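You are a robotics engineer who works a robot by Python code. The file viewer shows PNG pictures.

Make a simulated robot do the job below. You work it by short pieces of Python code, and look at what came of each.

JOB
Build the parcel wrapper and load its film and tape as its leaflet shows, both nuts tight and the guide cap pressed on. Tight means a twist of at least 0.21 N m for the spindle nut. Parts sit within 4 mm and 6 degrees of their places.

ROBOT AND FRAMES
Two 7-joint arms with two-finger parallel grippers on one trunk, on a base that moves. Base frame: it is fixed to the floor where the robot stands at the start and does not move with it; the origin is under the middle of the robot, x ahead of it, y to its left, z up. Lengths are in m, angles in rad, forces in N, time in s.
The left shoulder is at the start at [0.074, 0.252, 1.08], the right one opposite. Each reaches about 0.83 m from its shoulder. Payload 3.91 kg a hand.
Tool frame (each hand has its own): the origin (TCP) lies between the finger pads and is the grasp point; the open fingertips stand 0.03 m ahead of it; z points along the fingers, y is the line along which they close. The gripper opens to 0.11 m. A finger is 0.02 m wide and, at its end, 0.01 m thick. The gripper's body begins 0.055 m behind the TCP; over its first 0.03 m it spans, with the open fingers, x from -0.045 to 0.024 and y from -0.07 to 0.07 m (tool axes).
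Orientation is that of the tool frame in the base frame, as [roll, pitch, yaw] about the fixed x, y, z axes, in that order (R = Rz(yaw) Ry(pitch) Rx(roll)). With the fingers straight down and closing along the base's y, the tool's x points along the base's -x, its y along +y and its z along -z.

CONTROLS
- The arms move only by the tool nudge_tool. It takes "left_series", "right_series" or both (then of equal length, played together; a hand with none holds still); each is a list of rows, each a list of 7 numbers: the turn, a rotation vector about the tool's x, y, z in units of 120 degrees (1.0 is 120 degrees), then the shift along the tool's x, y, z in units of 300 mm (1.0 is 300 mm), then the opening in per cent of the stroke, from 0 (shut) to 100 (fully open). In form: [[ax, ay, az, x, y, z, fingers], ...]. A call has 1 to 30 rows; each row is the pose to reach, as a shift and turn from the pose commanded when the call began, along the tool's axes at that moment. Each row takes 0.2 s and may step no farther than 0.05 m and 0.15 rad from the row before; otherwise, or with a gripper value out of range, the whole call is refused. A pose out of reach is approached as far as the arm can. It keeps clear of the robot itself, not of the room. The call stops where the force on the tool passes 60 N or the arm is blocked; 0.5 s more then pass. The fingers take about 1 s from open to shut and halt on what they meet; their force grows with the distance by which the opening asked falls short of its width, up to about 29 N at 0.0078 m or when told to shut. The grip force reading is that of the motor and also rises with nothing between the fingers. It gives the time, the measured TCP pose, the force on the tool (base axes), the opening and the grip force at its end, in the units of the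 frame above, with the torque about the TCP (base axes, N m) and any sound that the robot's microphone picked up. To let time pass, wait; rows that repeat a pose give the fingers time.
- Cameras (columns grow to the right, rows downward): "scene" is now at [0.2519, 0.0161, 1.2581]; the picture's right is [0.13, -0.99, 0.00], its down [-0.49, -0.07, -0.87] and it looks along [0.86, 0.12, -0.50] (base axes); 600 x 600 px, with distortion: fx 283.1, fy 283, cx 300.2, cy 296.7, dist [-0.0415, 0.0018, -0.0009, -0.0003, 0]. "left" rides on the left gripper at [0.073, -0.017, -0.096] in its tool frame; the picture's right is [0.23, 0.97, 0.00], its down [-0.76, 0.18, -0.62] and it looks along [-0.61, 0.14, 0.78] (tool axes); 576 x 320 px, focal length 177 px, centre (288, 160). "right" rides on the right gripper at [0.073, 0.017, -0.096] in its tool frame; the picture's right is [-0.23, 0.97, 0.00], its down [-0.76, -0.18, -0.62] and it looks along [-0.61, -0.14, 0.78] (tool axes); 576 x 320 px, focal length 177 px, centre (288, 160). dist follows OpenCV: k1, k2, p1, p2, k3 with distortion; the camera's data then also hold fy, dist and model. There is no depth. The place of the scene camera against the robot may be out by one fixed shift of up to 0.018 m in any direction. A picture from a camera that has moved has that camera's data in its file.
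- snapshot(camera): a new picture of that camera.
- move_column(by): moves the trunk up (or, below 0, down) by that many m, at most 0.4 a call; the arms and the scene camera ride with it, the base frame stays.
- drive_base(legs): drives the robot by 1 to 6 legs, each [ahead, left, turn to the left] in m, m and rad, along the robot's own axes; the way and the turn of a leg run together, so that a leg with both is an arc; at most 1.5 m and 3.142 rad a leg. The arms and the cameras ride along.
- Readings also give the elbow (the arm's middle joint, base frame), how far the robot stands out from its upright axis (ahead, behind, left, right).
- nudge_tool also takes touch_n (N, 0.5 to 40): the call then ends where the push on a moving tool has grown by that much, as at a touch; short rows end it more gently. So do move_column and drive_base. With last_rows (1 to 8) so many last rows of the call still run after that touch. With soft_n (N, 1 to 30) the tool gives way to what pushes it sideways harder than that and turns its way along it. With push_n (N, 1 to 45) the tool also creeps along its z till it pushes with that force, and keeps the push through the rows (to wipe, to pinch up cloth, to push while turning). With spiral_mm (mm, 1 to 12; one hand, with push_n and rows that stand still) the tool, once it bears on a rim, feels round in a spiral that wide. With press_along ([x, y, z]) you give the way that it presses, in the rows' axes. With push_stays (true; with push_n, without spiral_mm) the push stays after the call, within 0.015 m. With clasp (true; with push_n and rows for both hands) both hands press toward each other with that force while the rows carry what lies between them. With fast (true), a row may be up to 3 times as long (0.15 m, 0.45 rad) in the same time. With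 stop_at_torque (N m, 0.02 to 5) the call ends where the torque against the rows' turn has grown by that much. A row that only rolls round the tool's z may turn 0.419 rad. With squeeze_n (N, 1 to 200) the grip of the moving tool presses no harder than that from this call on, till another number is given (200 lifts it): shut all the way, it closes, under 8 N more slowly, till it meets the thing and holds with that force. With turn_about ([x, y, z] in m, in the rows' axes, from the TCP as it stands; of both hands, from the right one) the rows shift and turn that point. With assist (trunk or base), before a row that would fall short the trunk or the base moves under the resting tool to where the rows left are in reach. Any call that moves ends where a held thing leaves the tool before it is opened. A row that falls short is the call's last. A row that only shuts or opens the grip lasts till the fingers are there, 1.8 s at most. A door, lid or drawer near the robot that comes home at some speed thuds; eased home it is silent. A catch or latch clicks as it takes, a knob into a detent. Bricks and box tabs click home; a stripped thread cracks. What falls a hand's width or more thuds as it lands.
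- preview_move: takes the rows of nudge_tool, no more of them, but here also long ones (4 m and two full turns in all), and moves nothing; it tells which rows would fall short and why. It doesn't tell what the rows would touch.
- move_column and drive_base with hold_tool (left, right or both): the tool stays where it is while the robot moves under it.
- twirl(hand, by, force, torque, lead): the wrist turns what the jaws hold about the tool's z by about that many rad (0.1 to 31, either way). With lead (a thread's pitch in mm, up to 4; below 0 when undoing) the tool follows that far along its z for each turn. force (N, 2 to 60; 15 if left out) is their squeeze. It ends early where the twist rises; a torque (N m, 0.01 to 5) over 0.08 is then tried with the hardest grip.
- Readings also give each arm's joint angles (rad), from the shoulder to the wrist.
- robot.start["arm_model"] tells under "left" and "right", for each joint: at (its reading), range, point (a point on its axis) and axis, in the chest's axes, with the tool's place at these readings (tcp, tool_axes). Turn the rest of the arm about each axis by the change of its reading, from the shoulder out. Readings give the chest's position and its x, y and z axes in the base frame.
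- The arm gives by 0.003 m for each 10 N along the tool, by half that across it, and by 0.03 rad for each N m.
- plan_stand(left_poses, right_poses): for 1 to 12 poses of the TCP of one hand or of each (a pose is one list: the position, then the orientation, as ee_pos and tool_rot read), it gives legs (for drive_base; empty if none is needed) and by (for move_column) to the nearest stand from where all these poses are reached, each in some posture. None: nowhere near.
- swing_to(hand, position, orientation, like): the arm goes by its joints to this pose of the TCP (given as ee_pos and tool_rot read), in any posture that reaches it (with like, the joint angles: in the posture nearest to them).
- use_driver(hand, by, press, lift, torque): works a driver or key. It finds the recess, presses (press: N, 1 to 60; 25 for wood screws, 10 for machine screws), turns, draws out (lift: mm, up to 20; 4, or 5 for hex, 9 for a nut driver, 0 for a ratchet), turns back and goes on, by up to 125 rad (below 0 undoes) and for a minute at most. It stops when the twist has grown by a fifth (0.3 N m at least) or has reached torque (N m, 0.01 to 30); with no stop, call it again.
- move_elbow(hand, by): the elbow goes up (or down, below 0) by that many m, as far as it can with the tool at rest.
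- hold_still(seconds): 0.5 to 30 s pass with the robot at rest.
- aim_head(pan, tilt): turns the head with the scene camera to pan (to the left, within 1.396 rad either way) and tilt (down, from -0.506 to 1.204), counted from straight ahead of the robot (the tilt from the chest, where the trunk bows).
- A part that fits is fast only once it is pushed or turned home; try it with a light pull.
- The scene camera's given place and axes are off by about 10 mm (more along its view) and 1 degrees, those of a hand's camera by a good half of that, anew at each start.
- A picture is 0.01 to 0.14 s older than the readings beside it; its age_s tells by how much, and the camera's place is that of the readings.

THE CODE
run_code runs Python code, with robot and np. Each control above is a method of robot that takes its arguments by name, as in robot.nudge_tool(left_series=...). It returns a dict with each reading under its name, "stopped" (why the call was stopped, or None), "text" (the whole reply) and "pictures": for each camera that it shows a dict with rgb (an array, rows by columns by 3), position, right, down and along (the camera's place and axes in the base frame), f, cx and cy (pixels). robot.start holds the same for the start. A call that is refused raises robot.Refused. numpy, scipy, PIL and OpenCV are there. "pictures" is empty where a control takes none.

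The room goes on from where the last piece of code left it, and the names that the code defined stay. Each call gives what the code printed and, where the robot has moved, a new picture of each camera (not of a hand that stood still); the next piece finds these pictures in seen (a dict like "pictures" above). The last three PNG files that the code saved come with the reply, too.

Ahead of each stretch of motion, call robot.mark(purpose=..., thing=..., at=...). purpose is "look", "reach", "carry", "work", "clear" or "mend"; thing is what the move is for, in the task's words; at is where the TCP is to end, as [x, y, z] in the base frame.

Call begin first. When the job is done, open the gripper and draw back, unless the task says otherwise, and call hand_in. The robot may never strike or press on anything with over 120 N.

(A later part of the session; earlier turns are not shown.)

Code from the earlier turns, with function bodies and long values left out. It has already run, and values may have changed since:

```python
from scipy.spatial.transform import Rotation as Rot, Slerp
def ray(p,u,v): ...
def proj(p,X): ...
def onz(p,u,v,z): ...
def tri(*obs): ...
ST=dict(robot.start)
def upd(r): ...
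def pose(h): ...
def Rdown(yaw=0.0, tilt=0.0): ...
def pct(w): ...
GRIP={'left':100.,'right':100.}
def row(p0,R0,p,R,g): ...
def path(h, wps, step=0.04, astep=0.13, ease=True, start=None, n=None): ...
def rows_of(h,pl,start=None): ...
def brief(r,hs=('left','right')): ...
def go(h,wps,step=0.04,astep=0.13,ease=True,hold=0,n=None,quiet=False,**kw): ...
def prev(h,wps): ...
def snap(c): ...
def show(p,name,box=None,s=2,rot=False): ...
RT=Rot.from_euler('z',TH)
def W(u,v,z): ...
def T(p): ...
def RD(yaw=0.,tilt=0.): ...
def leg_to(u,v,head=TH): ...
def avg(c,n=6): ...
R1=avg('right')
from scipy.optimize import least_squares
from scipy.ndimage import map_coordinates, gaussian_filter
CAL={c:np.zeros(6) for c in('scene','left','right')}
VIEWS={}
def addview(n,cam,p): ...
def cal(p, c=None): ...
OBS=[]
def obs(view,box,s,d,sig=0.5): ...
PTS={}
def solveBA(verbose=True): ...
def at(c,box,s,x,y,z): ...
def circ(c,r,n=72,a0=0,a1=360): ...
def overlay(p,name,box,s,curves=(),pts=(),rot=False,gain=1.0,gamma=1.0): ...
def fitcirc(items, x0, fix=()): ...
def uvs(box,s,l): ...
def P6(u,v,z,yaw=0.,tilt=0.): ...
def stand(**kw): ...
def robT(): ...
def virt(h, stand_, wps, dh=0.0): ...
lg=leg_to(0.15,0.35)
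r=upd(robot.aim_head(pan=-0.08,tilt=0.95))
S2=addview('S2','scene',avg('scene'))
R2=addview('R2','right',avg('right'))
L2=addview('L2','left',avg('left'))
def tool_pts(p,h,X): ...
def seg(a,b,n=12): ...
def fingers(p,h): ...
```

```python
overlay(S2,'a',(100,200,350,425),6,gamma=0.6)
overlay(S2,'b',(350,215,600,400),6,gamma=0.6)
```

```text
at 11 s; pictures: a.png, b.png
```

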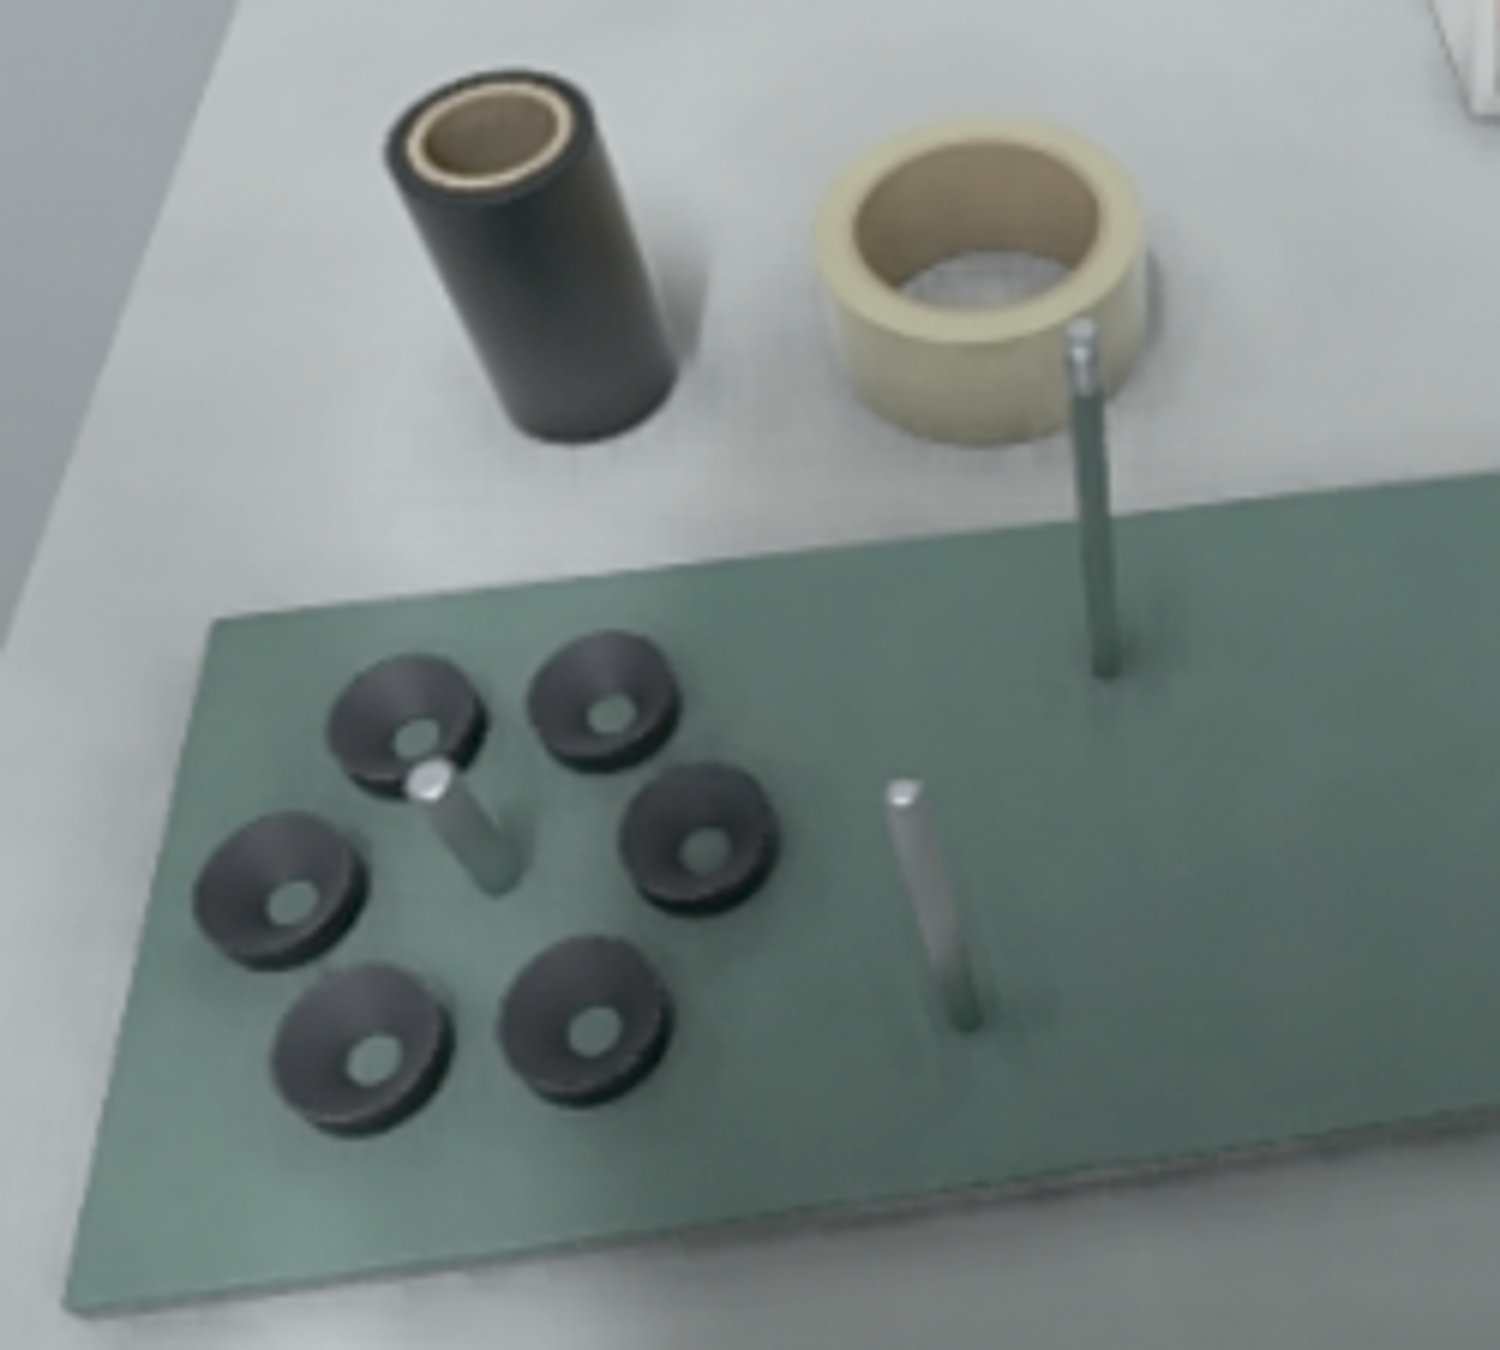

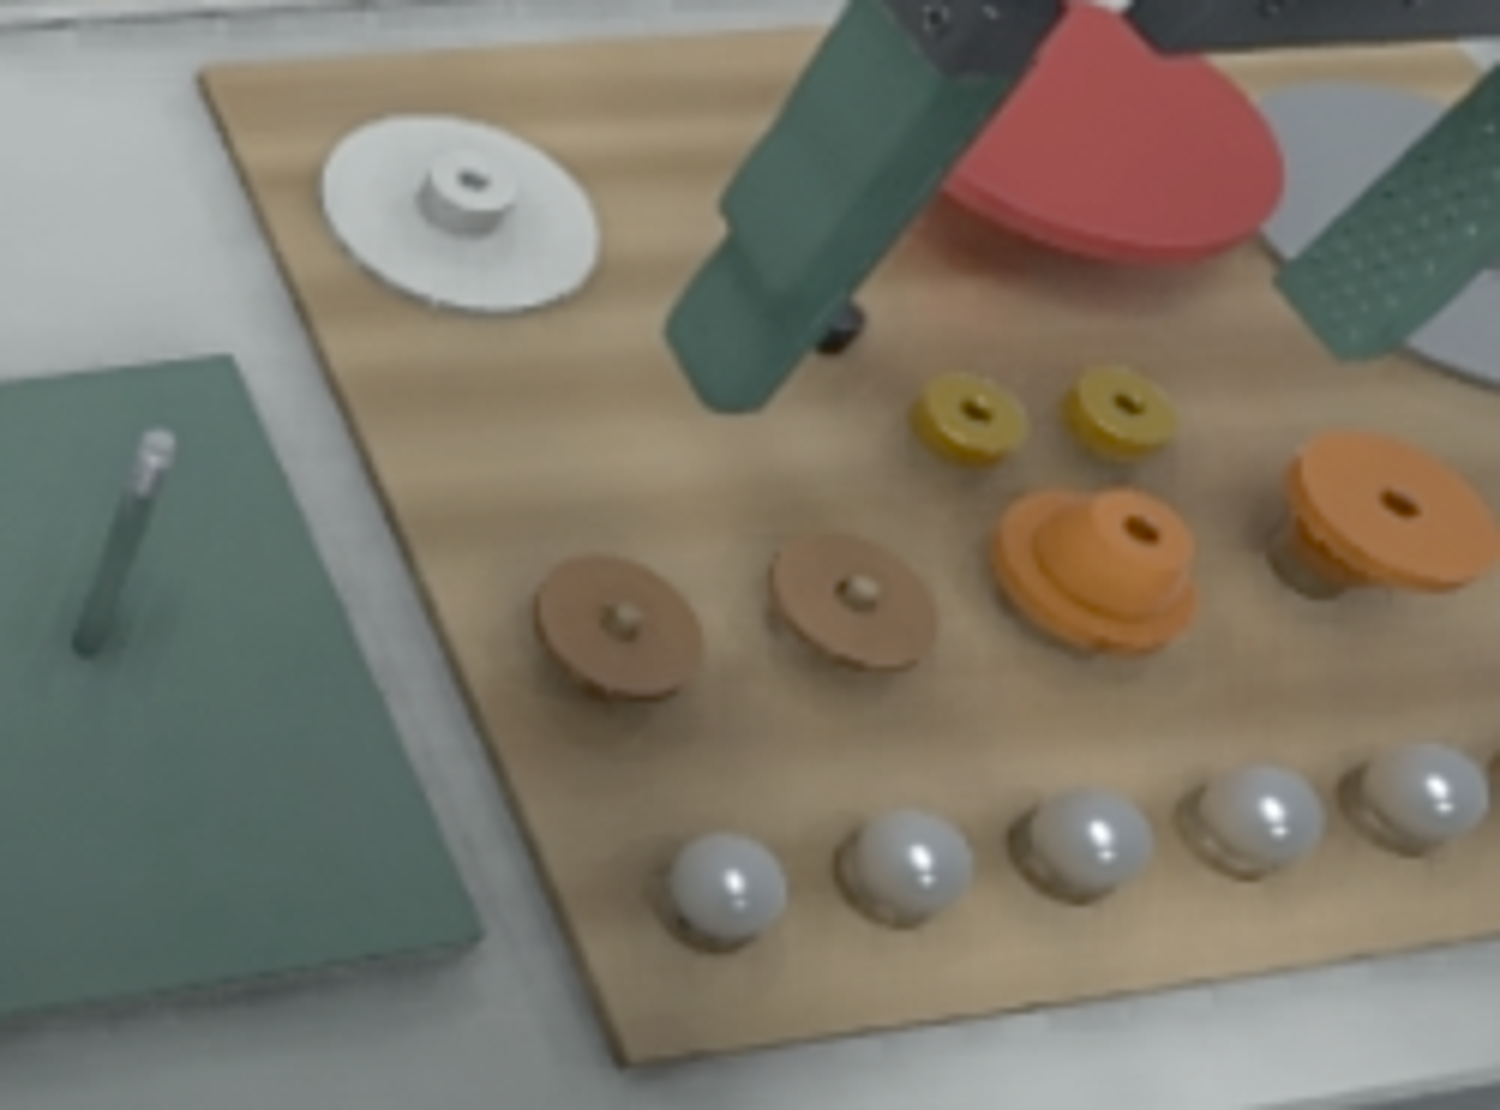

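```python
obs('S2',(100,200),6,dict(k1=(706,850),k2=(611,714),k3=(417,738),k4=(293,903),k5=(375,1060),k6=(594,1031),pT=(430,780),gT=(904,793),gB=(966,1018),fT=(1081,331),fB=(1105,668),FL=(63,1303),BL=(212,622)))
obs('S2',(350,215),6,dict(tT=(157,442),tB=(88,644),FR=(482,935),BR=(231,355),wh=(473,180),n1=(977,411),n2=(1129,403),cA=(1141,529),cB=(1399,504),w1=(626,615),w2=(863,587),b1=(729,886),b2=(913,863),b3=(1090,841),b4=(1262,818),b5=(1426,795),tFL=(626,1062),tBL=(203,68)))
obs('R2',(15,20),4.7,dict(b1=(1208,215),b2=(1062,254),b3=(926,291),b4=(795,327),b5=(669,363),b6=(549,396),w1=(1251,441),w2=(1075,483),cA=(884,544),cB=(696,584),bl=(338,580),yT=(173,804),n2=(870,647),wh=(1292,762),gr=(577,866),tFL=(1288,55),tFR=(45,428)))
obs('R2',(300,0),5.4,dict(FR=(62,288),BR=(153,823),tT=(471,663),tB=(346,544),fT=(1163,772),fB=(753,559),gB=(1035,157)))
obs('L2',(0,30),5.3,dict(k1=(1016,353),k6=(1073,245),k5=(1217,277),k4=(1287,404),k3=(1220,496),FL=(1409,164),BL=(1362,610),BR=(274,431),pT=(1110,426),gT=(537,241),gB=(801,162),fT=(459,568),fB=(747,402),tT=(28,297),tB=(341,229),wh=(61,514),tBL=(372,663)))
obs('L0',(265,95),6,dict(k6=(920,221),k5=(1061,211),k4=(1073,308),k3=(966,397)),0.8)
obs('L0',(30,95),5.5,dict(yT=(157,493)))
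obs('S1',(385,250),10,dict(gr=(1152,251)));obs('S1',(30,245),5,dict(k2=(521,503),k1=(561,593)),0.8)
FOBS=[]
def fobs(view,h,box,s,l,sig=0.6):
    w=VIEWS[view]['st'][h+'_width']/2
    for (sx,sy),xy in zip([(1,-1),(-1,-1),(1,1),(-1,1)],l):
        if xy: FOBS.append((view,tool_pts(VIEWS[view],h,[sx*0.01,sy*w,0.03]),np.array(xy)/s+box,sig))
fobs('R1','right',(150,100),5,[(358,208),(406,293),(1046,62),(1044,172)])
fobs('L2','left',(130,100),5,[(434,70),(434,193),(1118,224),(1069,305)])
CAL['scene']=np.concatenate([CAL['scene'],np.zeros(3)])
VOFF={}
def cal(p,c=None,vo=None):
    c=CAL[p['cam']] if c is None else c
    M=np.array([p['right'],p['down'],p['along']]).T
    U_,_,V_=np.linalg.svd(M);M=U_@V_
    q=dict(p);pos=T(p['position']+M@c[:3]);M=RT.inv().as_matrix()@M@Rot.from_rotvec(c[3:6]).as_matrix()
    if len(c)>6: pos=pos+c[6:9]
    vo=VOFF.get(p.get('grp')) if vo is None else vo
    if vo is not None:
        Rz=Rot.from_euler('z',vo[2]).as_matrix();o=np.array([0.3,0.2,0]);pos=Rz@(pos-o)+o+[vo[0],vo[1],0];M=Rz@M
    q['position']=pos;q['right'],q['down'],q['along']=M.T
    return q
for n,v in VIEWS.items(): v['grp']=n[1]
def solveBA(verbose=True,free=(),osig=(0.003,0.003,0.003),thr=0.8,only=None):
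    O=[o for o in OBS if only is None or VIEWS[o[0]].get('grp') in only]
    names=sorted({o[1] for o in O if sum(1 for q in O if q[1]==o[1])>=2})
    O=[o for o in O if o[1] in names]
    X0=[tri(*[(cal(VIEWS[o[0]]),o[2],o[3]) for o in O if o[1]==n])[0] for n in names]
    cams=list(CAL);idx={n:i for i,n in enumerate(names)};of=np.cumsum([0]+[len(CAL[c]) for c in cams]);n0=of[-1];n1=n0+3*len(free)
    sg={'scene':np.array([.008]*3+[.014]*3+[.008]*3),'left':np.array([.004]*3+[.008]*3),'right':np.array([.004]*3+[.008]*3)}
    vs=sorted({o[0] for o in O});byv={v:[o for o in O if o[0]==v] for v in vs};O=[o for v in vs for o in byv[v]]
    pre={v:(np.array([idx[o[1]] for o in byv[v]]),np.array([o[2:4] for o in byv[v]]),np.array([o[4] for o in byv[v]])[:,None]) for v in vs}
    def f(x):
        C={c:x[of[i]:of[i+1]] for i,c in enumerate(cams)};X=x[n1:].reshape(-1,3);G={g:x[n0+3*i:n0+3*i+3] for i,g in enumerate(free)}
        r=[((proj(cal(VIEWS[v],C[VIEWS[v]['cam']],G.get(VIEWS[v].get('grp'))),X[pre[v][0]])-pre[v][1])/pre[v][2]).ravel() for v in vs]
        r+=[(proj(cal(VIEWS[v],C[VIEWS[v]['cam']],np.zeros(3)),X_)-uv)/s_ for v,X_,uv,s_ in FOBS]
        return np.concatenate(r+[C[c]/sg[c] for c in cams]+[G[g]/np.array(osig) for g in free])
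    s=least_squares(f,np.concatenate([CAL[c] for c in cams]+[VOFF.get(g,np.zeros(3)) for g in free]+X0),loss='soft_l1',f_scale=1.5,x_scale=0.001,max_nfev=30)
    cov=np.linalg.inv(s.jac.T@s.jac);sd=np.sqrt(np.diag(cov))
    for i,c in enumerate(cams): CAL[c]=s.x[of[i]:of[i+1]];print(c,CAL[c],sd[of[i]:of[i+1]])
    for i,g in enumerate(free): VOFF[g]=s.x[n0+3*i:n0+3*i+3];print('stand',g,VOFF[g],sd[n0+3*i:n0+3*i+3])
    for n in names:
        PTS[n]=s.x[n1+3*idx[n]:n1+3+3*idx[n]]
        if verbose is True or (verbose and n in verbose): print(n,PTS[n],sd[n1+3*idx[n]:n1+3+3*idx[n]])
    r=s.fun[:2*len(O)].reshape(-1,2)*np.array([o[4] for o in O])[:,None];print('rms px',np.sqrt((r**2).mean()),'cost',s.cost)
    print('finger res',np.round(s.fun[2*len(O):2*len(O)+2*len(FOBS)]*0.6,1))
    for o,e in zip(O,r):
        if np.abs(e).max()>thr: print('  big',o[:2],e)
solveBA(verbose=False)
solveBA(free=('0','1'))
```

```text
scene [ 0.0065 -0.0056 -0.0064  0.0135  0.0199  0.015  -0.0036 -0.0059 -0.0167] [0.0068 0.0025 0.0017 0.0032 0.0015 0.0009 0.0021 0.0067 0.002 ]
left [ 0.0015 -0.0047 -0.     -0.0032  0.0016 -0.0146] [0.0003 0.0005 0.0005 0.002  0.0011 0.0008]
right [ 0.0001 -0.0005  0.0018  0.0063 -0.0059 -0.0003] [0.0003 0.0005 0.0005 0.0022 0.0011 0.0009]
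rms px 0.28754837322965326 cost 68.27410056615363
finger res [-0.  -0.7  0.6  0.9  0.  -0.7  0.2  0.5 -0.  -0.1  0.1 -2.   0.1 -0.  -0.6  1.8]
  big ('L0', 'tFR') [-0.9431 -0.2137]
  big ('L1', 'wh') [0.9588 0.0515]
  big ('L2', 'FL') [-0.7033  0.8427]
  big ('R1', 'tFL') [-0.0552  0.831 ]
scene [ 0.0066 -0.008  -0.0084  0.0123  0.021   0.0137 -0.0038 -0.0059 -0.0199] [0.0068 0.0027 0.0019 0.0037 0.002  0.0013 0.0022 0.0068 0.0023]
left [ 0.0018 -0.0043 -0.     -0.0006 -0.0004 -0.015 ] [0.0004 0.0006 0.0006 0.003  0.0019 0.001 ]
right [ 0.0002 -0.0004  0.0017  0.0067 -0.0057 -0.0018] [0.0003 0.0005 0.0006 0.0026 0.0014 0.0014]
stand 0 [0.001  0.0003 0.0007] [0.0007 0.0007 0.0015]
stand 1 [0.0013 0.     0.0016] [0.0005 0.0004 0.001 ]
BL [0.6693 0.5807 0.8104] [0.0016 0.0012 0.0018]
BR [0.6916 0.1334 0.8119] [0.0013 0.0008 0.0014]
FL [0.4834 0.5713 0.8097] [0.0011 0.0011 0.0016]
FR [0.5052 0.1243 0.8102] [0.0007 0.0005 0.001 ]
b1 [0.5066 0.0637 0.8208] [0.0008 0.0007 0.0014]
b2 [0.5071 0.0135 0.8201] [0.0007 0.0007 0.0013]
b3 [ 0.5076 -0.036   0.8204] [0.0008 0.0008 0.0013]
b4 [ 0.5084 -0.086   0.8195] [0.0009 0.0009 0.0015]
b5 [ 0.5092 -0.1365  0.8198] [0.0009 0.0012 0.0016]
b6 [ 0.51   -0.1863  0.8199] [0.001  0.0014 0.0017]
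bl [ 0.5444 -0.2733  0.8614] [0.0012 0.0021 0.0018]
cA [ 0.5839 -0.0843  0.8415] [0.001  0.001  0.0014]
cB [ 0.5842 -0.1661  0.8414] [0.0012 0.0014 0.0016]
fB [0.6285 0.3293 0.814 ] [0.0009 0.0007 0.0009]
fT [0.6278 0.33   0.9427] [0.0007 0.0006 0.0007]
gB [0.5315 0.3694 0.8134] [0.0008 0.0006 0.0008]
gT [0.5313 0.3698 0.9224] [0.0006 0.0005 0.0007]
gr [ 0.7015 -0.3037  0.8656] [0.0045 0.0062 0.0042]
k1 [0.5826 0.435  0.8119] [0.0012 0.0008 0.0016]
k2 [0.6264 0.4632 0.8121] [0.004  0.0024 0.0057]
k3 [0.6241 0.5148 0.8122] [0.0015 0.001  0.0018]
k4 [0.5779 0.5388 0.8108] [0.0013 0.001  0.0018]
k5 [0.5339 0.5101 0.8123] [0.0011 0.0008 0.0016]
k6 [0.5363 0.4586 0.812 ] [0.001  0.0008 0.0015]
n1 [ 0.6412 -0.0803  0.8219] [0.0013 0.0011 0.0015]
n2 [ 0.6394 -0.1303  0.8217] [0.0013 0.0013 0.0017]
pT [0.5802 0.4869 0.8602] [0.001  0.0007 0.0011]
tB [0.5948 0.2026 0.8135] [0.0009 0.0006 0.001 ]
tBL [0.8311 0.1003 0.8042] [0.003  0.0023 0.0025]
tFL [0.4731 0.0972 0.8031] [0.0007 0.0005 0.0011]
tFR [ 0.4787 -0.3977  0.8082] [0.0011 0.0025 0.0021]
tT [0.5933 0.2029 0.9015] [0.0007 0.0005 0.0008]
w1 [0.5819 0.0595 0.8244] [0.0009 0.0006 0.0013]
w2 [ 0.5832 -0.0104  0.8244] [0.0009 0.0008 0.0013]
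wh [0.7487 0.0375 0.8236] [0.0016 0.0011 0.0016]
yT [ 0.5952 -0.3528  0.9087] [0.0024 0.0059 0.003 ]
rms px 0.2639053984126763 cost 61.51694188803579
finger res [-0.1 -0.8  0.5  0.9 -0.1 -0.5 -0.   0.7  0.  -0.1  0.1 -2.   0.1  0.  -0.5  1.9]
  big ('L1', 'gB') [ 0.2114 -0.8241]
  big ('L2', 'FL') [-0.7495  1.093 ]
at 11 s; pictures: none, as the robot has not moved
```

```python
def smooth(h,wps,step=0.04,astep=0.12,blend=0.05,n=None,start=None):
    # wps in TABLE frame: (pos,Rot|None,opening m|None). Rounded corners, eased ends.
    p0,R0=start if start else pose(h)
    P=[p0];Rs=[R0];G=[GRIP[h]]
    for w in wps:
        P.append(W(*w[0]));Rs.append(w[1] if len(w)>1 and w[1] is not None else Rs[-1]);G.append(pct(w[2]) if len(w)>2 and w[2] is not None else G[-1])
    m=len(P)-1;P=np.array(P);sl=Slerp(np.arange(m+1),Rot.concatenate(Rs));Ls=np.maximum(np.linalg.norm(np.diff(P,axis=0),axis=1),1e-6)
    ss=np.linspace(0,m,200*m+1);Q=np.stack([np.interp(ss,np.arange(m+1),P[:,k]) for k in range(3)],1)
    for i in range(1,m):
        d=min(blend,Ls[i-1]*(0.5 if i>1 else 0.7),Ls[i]*(0.5 if i<m-1 else 0.7));a=d/Ls[i-1];b=d/Ls[i]
        A=P[i]+(P[i-1]-P[i])*a;B=P[i]+(P[i+1]-P[i])*b
        k=(ss>=i-a)&(ss<=i+b);t=np.where(ss[k]<i,0.5*(ss[k]-(i-a))/a,0.5+0.5*(ss[k]-i)/b)[:,None]
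        Q[k]=(1-t)**2*A+2*t*(1-t)*P[i]+t*t*B
    RR=sl(ss);da=(RR[:-1].inv()*RR[1:]).magnitude()
    c=np.concatenate([[0],np.cumsum(np.maximum(np.linalg.norm(np.diff(Q,axis=0),axis=1)/step,da/astep)+1e-7)])
    N=max(int(np.ceil(c[-1]+ (1.0 if c[-1]>1 else 0))),1)
    if n: N=max(N,n)
    wts=np.ones(N)
    if N>=3: wts[0]=0.6;wts[-1]=0.4
    cs=np.cumsum(wts)/wts.sum()*c[-1];s=np.clip(np.interp(cs,c,ss),0,m)
    return [(np.array([np.interp(x,ss,Q[:,k]) for k in range(3)]),sl(x),float(np.interp(x,np.arange(m+1),G))) for x in s]
def tb(r=None,hs=('right',)):
    r=r or ST
    s=f"t={r['time_s']} stop={r['stopped']}"
    for h in hs:
        p,Rr=pose(h);e=(RT.inv()*Rr*Rdown().inv()).as_rotvec()
        s+=f"\n {h} T{T(p)} rv{np.round(e,3)} F{T(ST[h+'_ft_force']).round(1)} M{T(ST[h+'_moment']).round(2)} w {ST[h+'_width']} ff {ST[h+'_finger_force']} elbow{T(ST[h+'_elbow']).round(2)} q7 {ST[h+'_joint angles'][-1]}"
    known=('stopped','text','time_s','pictures','stands out','chest axes','head pan, tilt','arm_model','trunk travel left (down, up)','robot x, y, heading','chest position','stops so far')
    for k,v in r.items():
        if k not in known and 'joints allow' not in k and not k.startswith('stopped') and not any(k==h+'_'+x for h in('left','right') for x in('ee_pos','tool_rot','ft_force','moment','width','finger_force','joint angles','elbow')): s+=f"\n * {k}: {v}"
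    print(s)
def mv(right=None,left=None,step=0.04,astep=0.12,blend=0.05,n=None,hold=0,quiet=False,check=False,**kw):
    d={h:w for h,w in(('right',right),('left',left)) if w}
    pls={h:smooth(h,w,step,astep,blend,n) for h,w in d.items()};N=max(len(p) for p in pls.values())
    pls={h:smooth(h,w,step,astep,blend,N) for h,w in d.items()}
    ser={h+'_series':rows_of(h,p+[p[-1]]*hold) for h,p in pls.items()}
    assert N+hold<=30,N
    if check:
        t=robot.preview_move(**ser)['text']
        if check=='only': print(N,t);return
        if 'every row is in reach' not in t: raise RuntimeError(t)
    r=upd(robot.nudge_tool(**ser,**kw))
    for h,p in pls.items(): GRIP[h]=p[-1][2]
    if not quiet or r['stopped']: tb(r,tuple(d))
    return r
def grip(h,w,quiet=False,**kw):
    r=upd(robot.nudge_tool(**{h+'_series':[[0,0,0,0,0,0,pct(w)]]},**kw));GRIP[h]=pct(w)
    if not quiet: tb(r,(h,))
    return r
def TP(h='right'): return T(pose(h)[0])
def mark(purpose,thing,at): robot.mark(purpose=purpose,thing=thing,at=[float(x) for x in W(*at)])
NV=[2];GRP=['2']
def look(cam='right',n=4):
    NV[0]+=1;v=addview(cam[0].upper()+str(NV[0]),cam,avg(cam,n));v['grp']=GRP[0];return v
b=PTS['b1']
mark('reach','first ball',[b[0],b[1],0.845])
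mv(right=[((b[0],b[1],0.885),RD(),0.042)],left=[((0.45,0.76,1.08),RD(-0.5))],check=True)
v=look();print(v['name'])
overlay(v,'a',(0,0,576,320),2.6,curves=fingers(v,'right'),pts=list(PTS.values()),gamma=0.7)
```

```text
t=12.4 stop=None
 right T[0.505  0.0627 0.8836] rv[ 0.002 -0.001 -0.004] F[ 0.2 -0.6 -0.3] M[-0.03 -0.06  0.02] w 0.0426 ff 0.1 elbow[ 0.35 -0.21  1.07] q7 -1.983
 left T[0.4501 0.7607 1.0781] rv[-0.001 -0.005 -0.501] F[0.7 0.2 0.2] M[ 0.    0.01 -0.01] w 0.1101 ff 0.1 elbow[0.24 0.93 1.12] q7 -2.852
R3
at 12 s; pictures: scene, right, left, a.png
```

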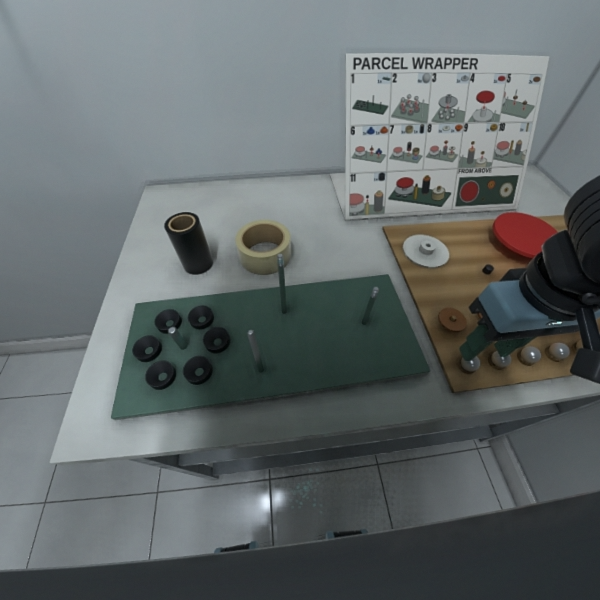

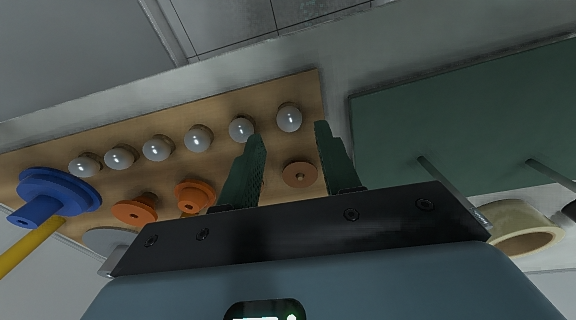

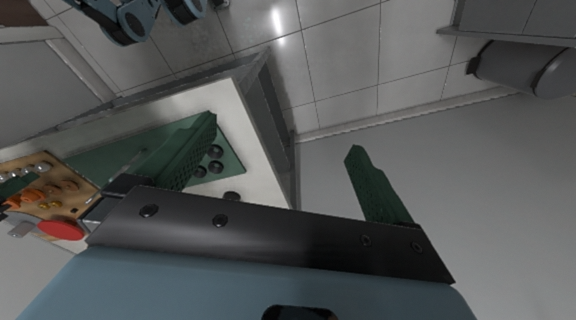

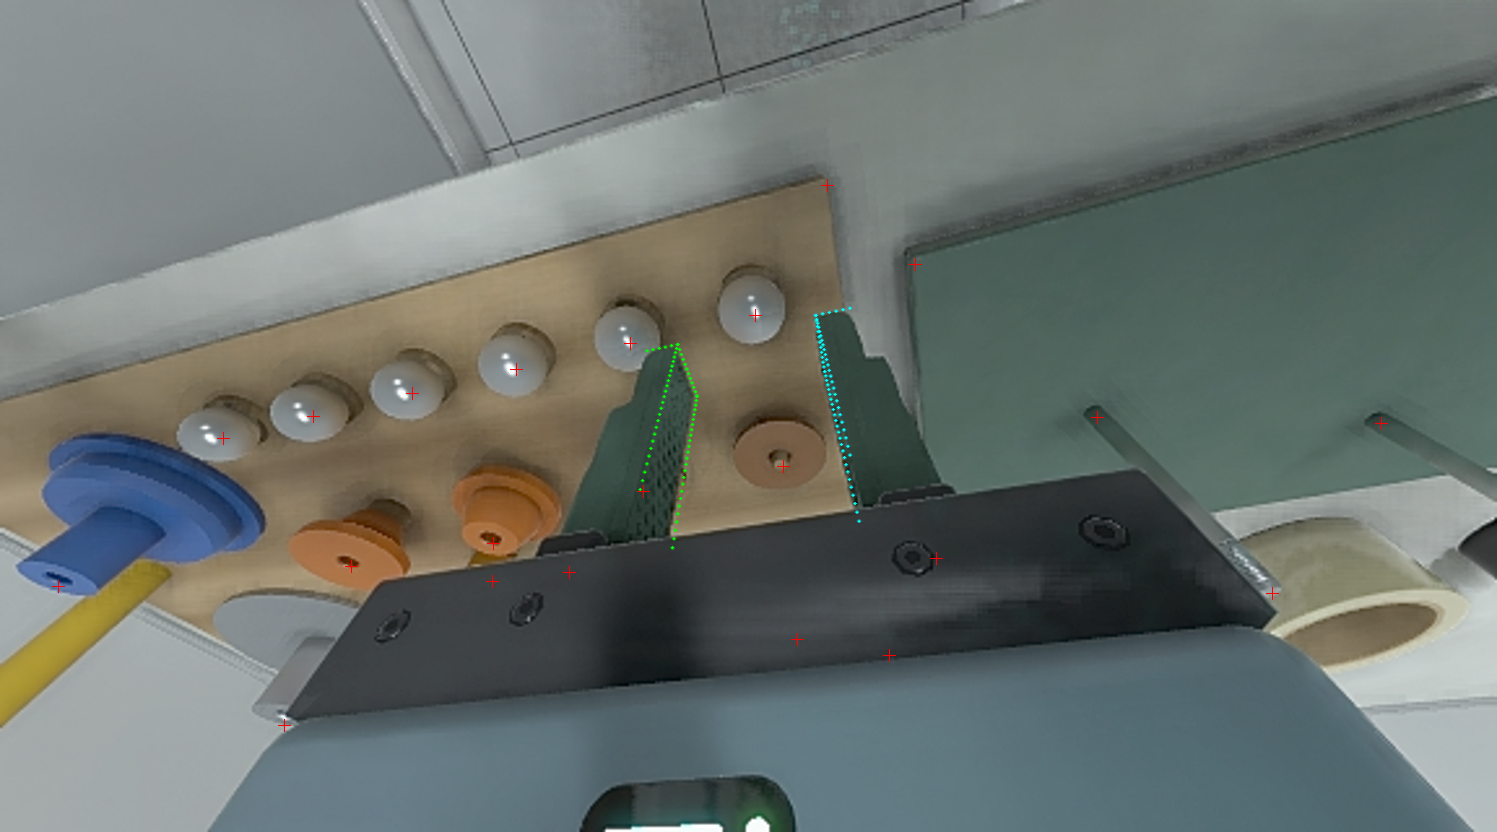

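```python
R3=v
overlay(R3,'a',(0,55,250,265),6,gamma=0.6)
overlay(R3,'b',(230,55,576,265),4.3,gamma=0.6)
L3=look('left');overlay(L3,'c',(0,130,270,260),5.5,gamma=0.7,rot=True)
```

```text
at 12 s; pictures: a.png, b.png, c.png
```

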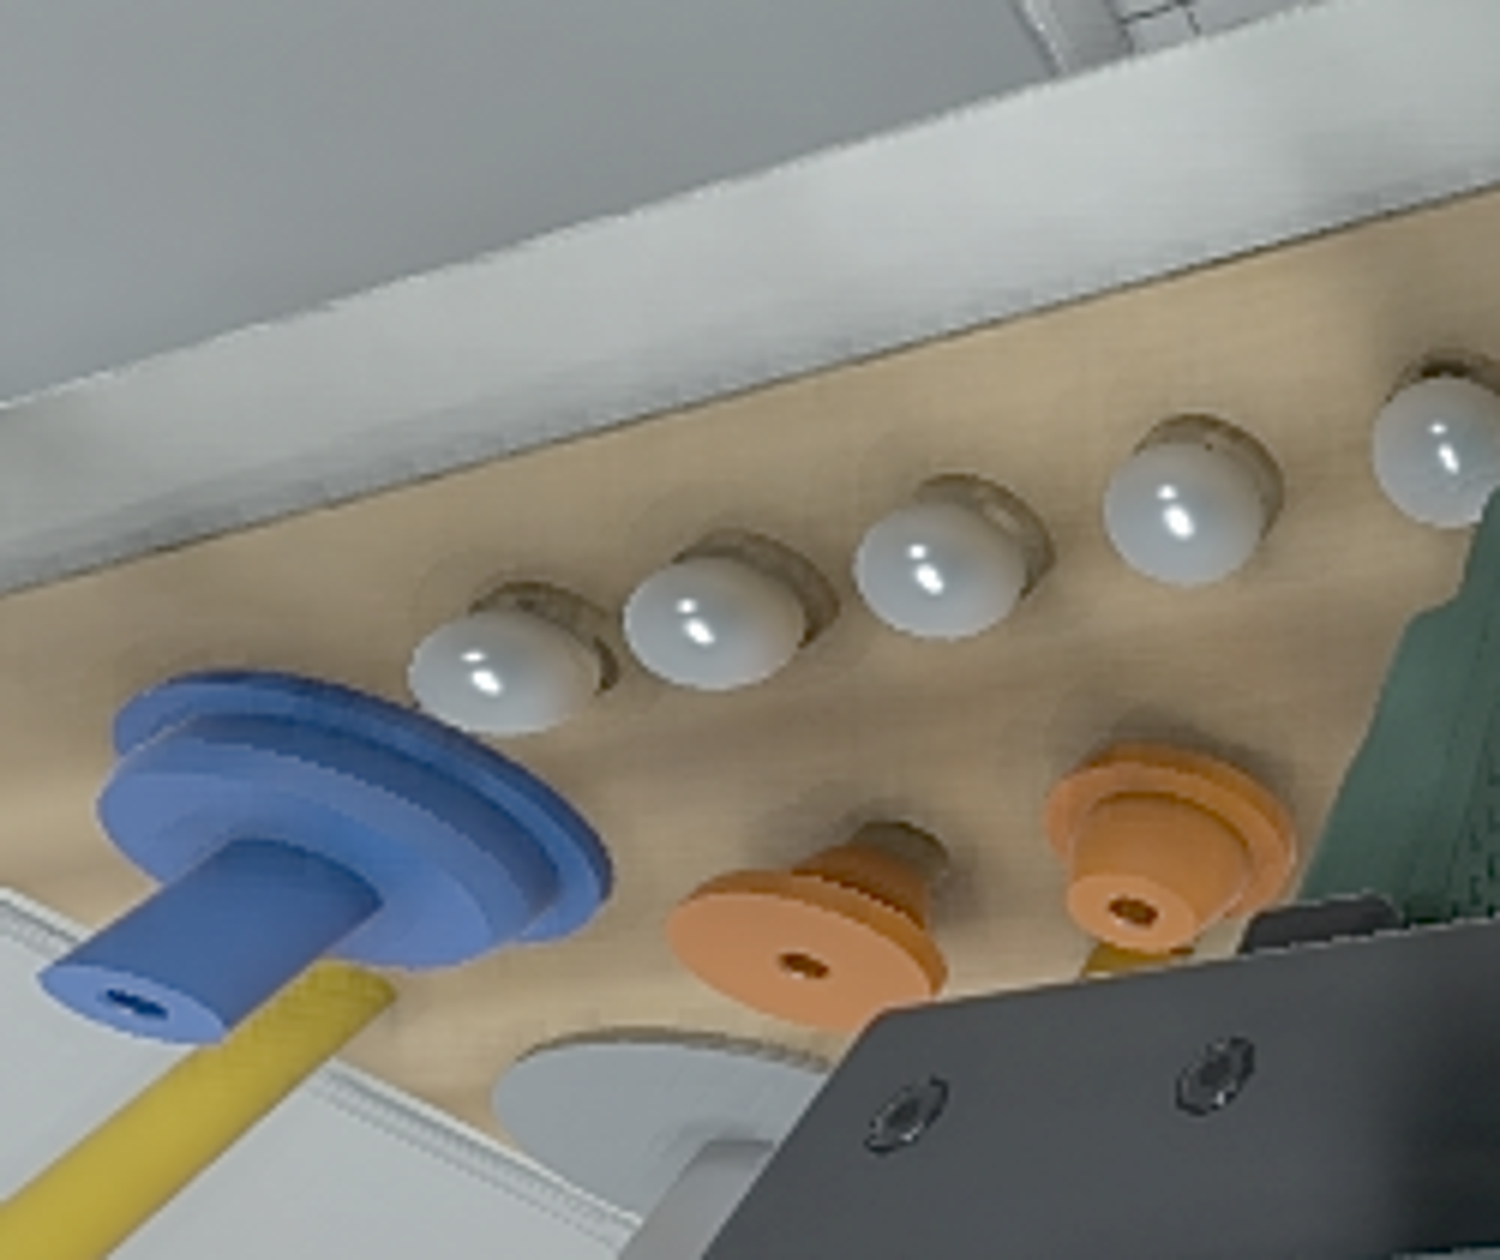

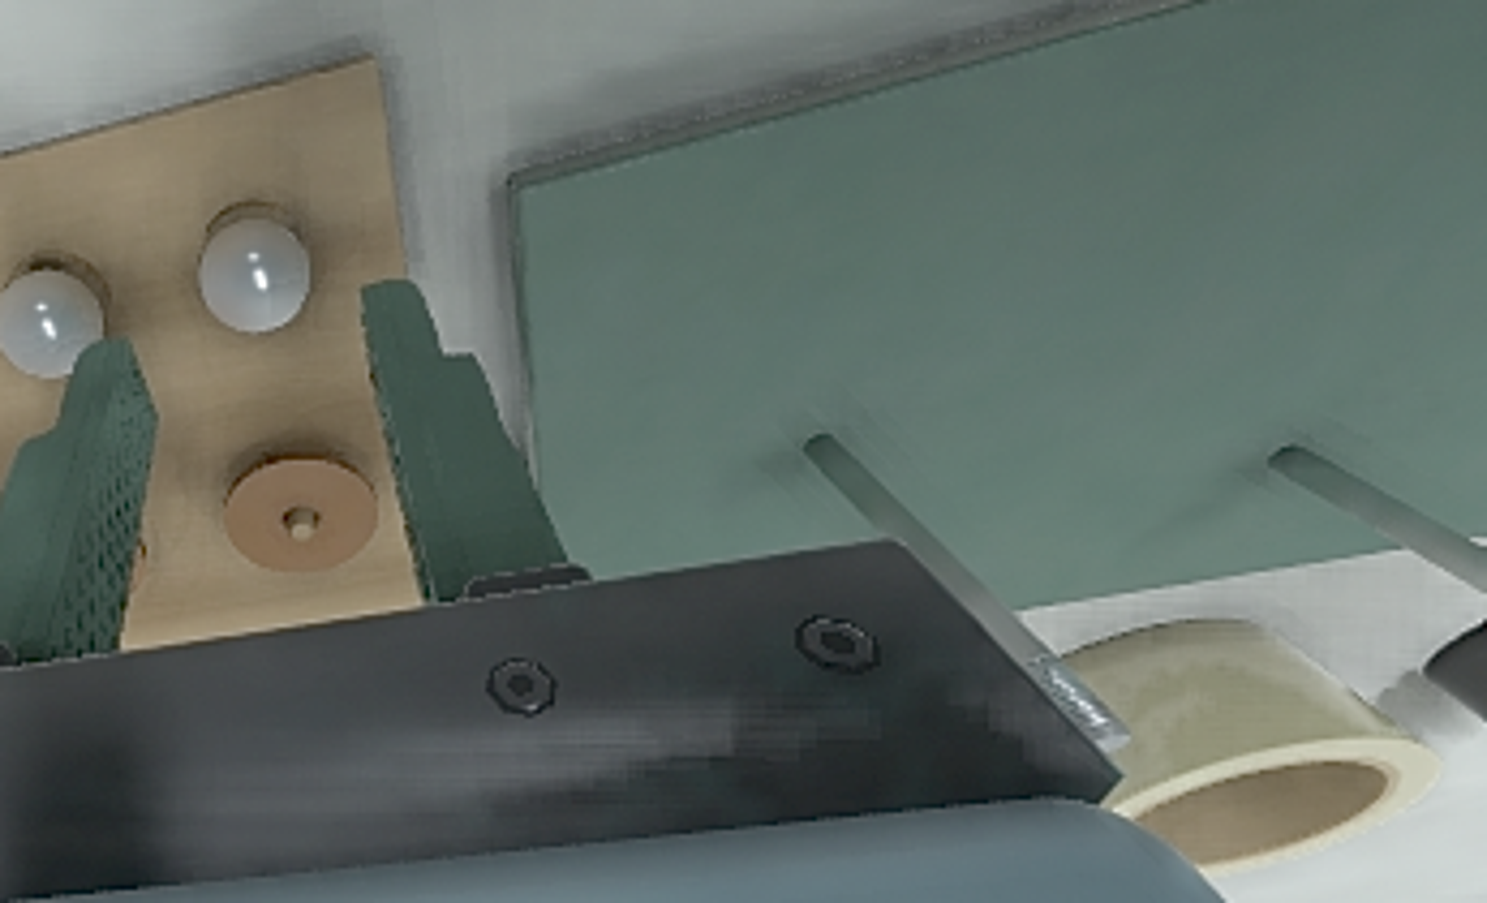

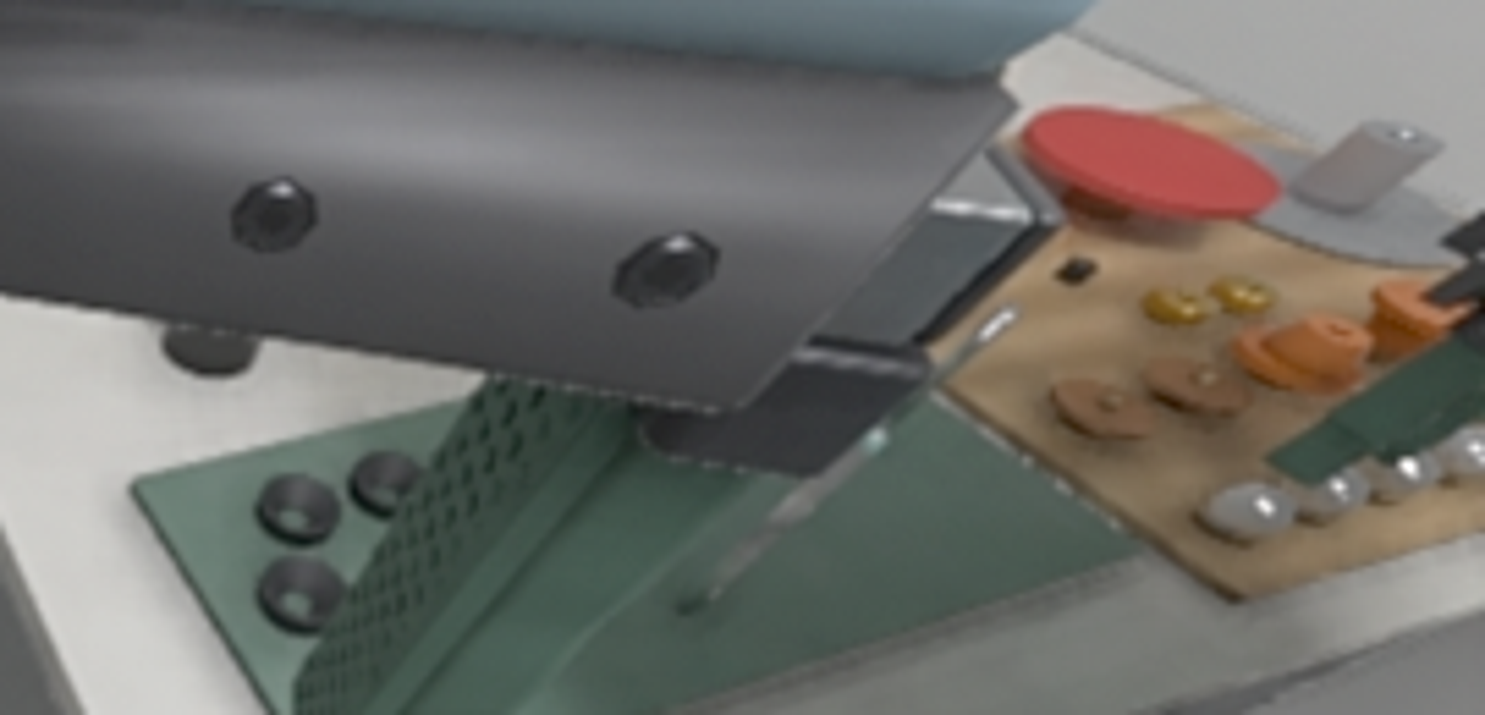

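```python
obs(R3['name'],(0,55),6,dict(b6=(510,672),b5=(717,622),b4=(943,568),b3=(1187,513),b2=(1447,452),bl=(137,1003),cB=(804,965),cA=(1133,912)),0.4)
obs(R3['name'],(230,55),4.3,dict(b1=(255,275),w1=(301,527),tFL=(375,58),FR=(522,189),tB=(821,448),fB=(1289,460),tT=(1112,741)),0.4)
fobs(R3['name'],'right',(230,55),4.3,[(127,339),(158,417),(361,288),None])
solveBA(free=('0','1'))
def edgefit(p,curve,x0,free,rng=(3,2,1.5),mask=None,sig=0.6,mingrad=2.5):
    # curve(x,c)-> Nx3 ordered points (table frame); fits to colour edges
    c=cal(p);im=gaussian_filter(p['rgb'].astype(float),(sig,sig,0));x=np.array(x0,float);free=list(free)
    for R_ in rng:
        q=proj(c,curve(x,c));t=np.gradient(q,axis=0);t/=np.linalg.norm(t,axis=1)[:,None]+1e-12;nrm=np.stack([-t[:,1],t[:,0]],1)
        d=np.arange(-R_-0.5,R_+0.51,0.1);S_=q[:,None,:]+d[None,:,None]*nrm[:,None,:]
        val=np.stack([map_coordinates(im[...,k],[S_[...,1]-0.5,S_[...,0]-0.5],order=3,mode='nearest') for k in range(3)],-1)
        g=np.linalg.norm(val[:,10:]-val[:,:-10],axis=-1);dd=d[5:-5];j=g.argmax(1);gm=g.max(1)
        ok=(j>0)&(j<len(dd)-1)&(gm>mingrad)&(q[:,0]>1)&(q[:,0]<im.shape[1]-1)&(q[:,1]>1)&(q[:,1]<im.shape[0]-1)
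        if mask is not None: ok&=mask(q)
        e=q+dd[j][:,None]*nrm
        def f(y):
            z=x.copy();z[free]=y;return (((proj(c,curve(z,c))-e)*nrm).sum(1))[ok]
        s=least_squares(f,x[free],loss='cauchy',f_scale=0.3,x_scale=0.001);x[free]=s.x
    return x,float(np.median(np.abs(s.fun))),int(ok.sum()),e[ok]
def sph(x,c,n=60):
    d=x[:3]-c['position'];D=np.linalg.norm(d);d=d/D;a=np.cross(d,[1,0.1,0]);a/=np.linalg.norm(a);b=np.cross(d,a);th=np.linspace(0,2*np.pi,n)
    r=x[3];return x[:3]-d*r*r/D+r*np.sqrt(1-(r/D)**2)*(np.outer(np.cos(th),a)+np.outer(np.sin(th),b))
def hc(x,c,n=72): return circ(x[:3],x[3],n)
for i in range(1,7): print(i,edgefit(R3,sph,[*PTS['b%d'%i],0.0127],[0,1,3])[:3])
print('cup rims',fitcirc([('R2',uvs((300,0),5.4,[(1168,365),(1200,305),(1260,255),(1320,237),(1357,268),(1330,330),(1270,383),(1205,403)])),('S2',uvs((100,200),6,[(620,835),(650,782),(710,760),(762,785),(771,830),(745,880),(690,902),(640,882)]))],[0.5826,0.435,0.823,0.019]))
```

```text
scene [ 0.0069 -0.0088 -0.0068  0.0065  0.0194  0.0149 -0.0051 -0.0061 -0.0185] [0.0069 0.0027 0.0019 0.0032 0.0019 0.0011 0.0022 0.0069 0.0022]
left [ 0.0014 -0.0036 -0.0001  0.005   0.0026 -0.0137] [0.0003 0.0005 0.0006 0.0026 0.0015 0.001 ]
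right [ 0.0005  0.0004  0.0024  0.0145 -0.0067 -0.0022] [0.0003 0.0003 0.0005 0.0016 0.0012 0.0013]
stand 0 [ 0.0007 -0.001   0.0005] [0.0006 0.0006 0.0013]
stand 1 [ 0.0009 -0.0003  0.0008] [0.0004 0.0004 0.0009]
BL [0.6677 0.5812 0.8094] [0.0016 0.0013 0.0018]
BR [0.6906 0.1333 0.8093] [0.0011 0.0007 0.0012]
FL [0.4815 0.5717 0.81  ] [0.001  0.0012 0.0016]
FR [0.5033 0.1243 0.8085] [0.0005 0.0004 0.0009]
b1 [0.5051 0.0631 0.8183] [0.0006 0.0005 0.0011]
b2 [0.5057 0.0128 0.8181] [0.0006 0.0006 0.0011]
b3 [ 0.5062 -0.0366  0.8182] [0.0006 0.0007 0.0011]
b4 [ 0.5067 -0.0868  0.8176] [0.0007 0.0009 0.0011]
b5 [ 0.5075 -0.1372  0.8178] [0.0007 0.001  0.0011]
b6 [ 0.5083 -0.187   0.8179] [0.0007 0.001  0.001 ]
bl [ 0.5437 -0.2766  0.8567] [0.0009 0.0015 0.001 ]
cA [ 0.5827 -0.0853  0.8385] [0.0009 0.0009 0.001 ]
cB [ 0.5828 -0.1673  0.8384] [0.0009 0.0011 0.0011]
fB [0.6279 0.3294 0.8113] [0.0007 0.0006 0.0007]
fT [0.6274 0.3301 0.9413] [0.0006 0.0005 0.0006]
gB [0.5301 0.3697 0.8122] [0.0007 0.0005 0.0008]
gT [0.5305 0.3699 0.9215] [0.0006 0.0005 0.0007]
gr [ 0.7028 -0.3078  0.8604] [0.0045 0.0061 0.0041]
k1 [0.5811 0.4354 0.8109] [0.0011 0.0007 0.0016]
k2 [0.6252 0.4639 0.8106] [0.004  0.0024 0.0057]
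k3 [0.6226 0.5154 0.8113] [0.0014 0.0009 0.0018]
k4 [0.5763 0.5393 0.8103] [0.0012 0.0009 0.0018]
k5 [0.5322 0.5106 0.812 ] [0.001  0.0008 0.0016]
k6 [0.5347 0.4591 0.8114] [0.0009 0.0007 0.0015]
n1 [ 0.64   -0.081   0.8188] [0.0011 0.001  0.0013]
n2 [ 0.6385 -0.1313  0.8185] [0.0012 0.0012 0.0014]
pT [0.5789 0.4873 0.8594] [0.001  0.0007 0.0011]
tB [0.5938 0.2024 0.8112] [0.0007 0.0004 0.0007]
tBL [0.8308 0.0998 0.8003] [0.0028 0.0023 0.0024]
tFL [0.4711 0.097  0.8014] [0.0005 0.0004 0.001 ]
tFR [ 0.4768 -0.3984  0.8063] [0.0011 0.0025 0.0019]
tT [0.5928 0.2026 0.8999] [0.0005 0.0004 0.0006]
w1 [0.5808 0.0588 0.8215] [0.0008 0.0005 0.001 ]
w2 [ 0.582  -0.011   0.8219] [0.0008 0.0007 0.0011]
wh [0.748  0.0371 0.8203] [0.0014 0.001  0.0013]
yT [ 0.5945 -0.3532  0.9067] [0.0024 0.0061 0.0031]
rms px 0.30755899780298457 cost 88.42907333494888
finger res [-0.5 -0.5  0.1  1.3 -0.1 -0.4  0.1  1.   0.   0.   0.  -1.8 -0.2  0.1 -0.7  2.   0.7 -1.3  1.   0.6 -0.5 -0.7]
  big ('L0', 'tFR') [-0.8937  0.0407]
  big ('L1', 'FR') [ 0.107  -0.8204]
  big ('L2', 'FL') [-0.7764  1.0124]
  big ('R0', 'n2') [0.013  0.8615]
  big ('R0', 'tT') [0.9844 0.6553]
  big ('R2', 'FR') [-0.484  -0.8695]
1 (array([0.5052, 0.0629, 0.8183, 0.0124]), 0.10006493789818957, 60)
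2 (array([0.5059, 0.013 , 0.8181, 0.0124]), 0.10373491596399462, 53)
3 (array([ 0.5065, -0.037 ,  0.8182,  0.0123]), 0.09989319032663388, 58)
4 (array([ 0.5073, -0.0875,  0.8176,  0.0124]), 0.12519333023309254, 58)
5 (array([ 0.5079, -0.1376,  0.8178,  0.0124]), 0.10055918512306042, 60)
6 (array([ 0.5085, -0.1877,  0.8179,  0.0124]), 0.1873048146016662, 58)
cup rims (array([0.5819, 0.435 , 0.8232, 0.0193]), 0.544626684029143)
at 12 s; pictures: none, as the robot has not moved
```

```python
BALL={1:(0.5052,0.063),2:(0.5058,0.013),3:(0.5064,-0.037),4:(0.507,-0.087),5:(0.5076,-0.137),6:(0.5083,-0.187)}
mv(right=[((*BALL[1],0.8435),RD(),0.036)],step=0.025)
mark('work','grip ball',[*BALL[1],0.8435])
grip('right',0.0,squeeze_n=15)
v=look();print(v['name'],edgefit(v,sph,[*PTS['b1'],0.0124],[0,1,2])[:3])
overlay(v,'a',(180,60,420,220),6,curves=fingers(v,'right'),pts=list(PTS.values()),gamma=0.7)
```

```text
t=13.7 stop=None
 right T[0.5054 0.0632 0.8444] rv[-0.003  0.003  0.003] F[ 0.2 -0.3 -0.9] M[-0.02  0.01 -0.01] w 0.0368 ff 0.0 elbow[ 0.36 -0.2   1.06] q7 -1.988
t=14.5 stop=None
 right T[0.5056 0.0645 0.8451] rv[-0.003  0.003  0.003] F[-0.5 -0.4 -1.1] M[-0.    0.03 -0.01] w 0.0238 ff 13.4 elbow[ 0.36 -0.2   1.06] q7 -1.988
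 * left_mean force: [-0.06, 0.21, 0.22]
 * right_mean force: [-0.07, 0.27, 0.1]
R5 (array([0.5052, 0.0637, 0.8193, 0.0124]), 0.10343874096213519, 60)
at 15 s; pictures: scene, right, a.png
```

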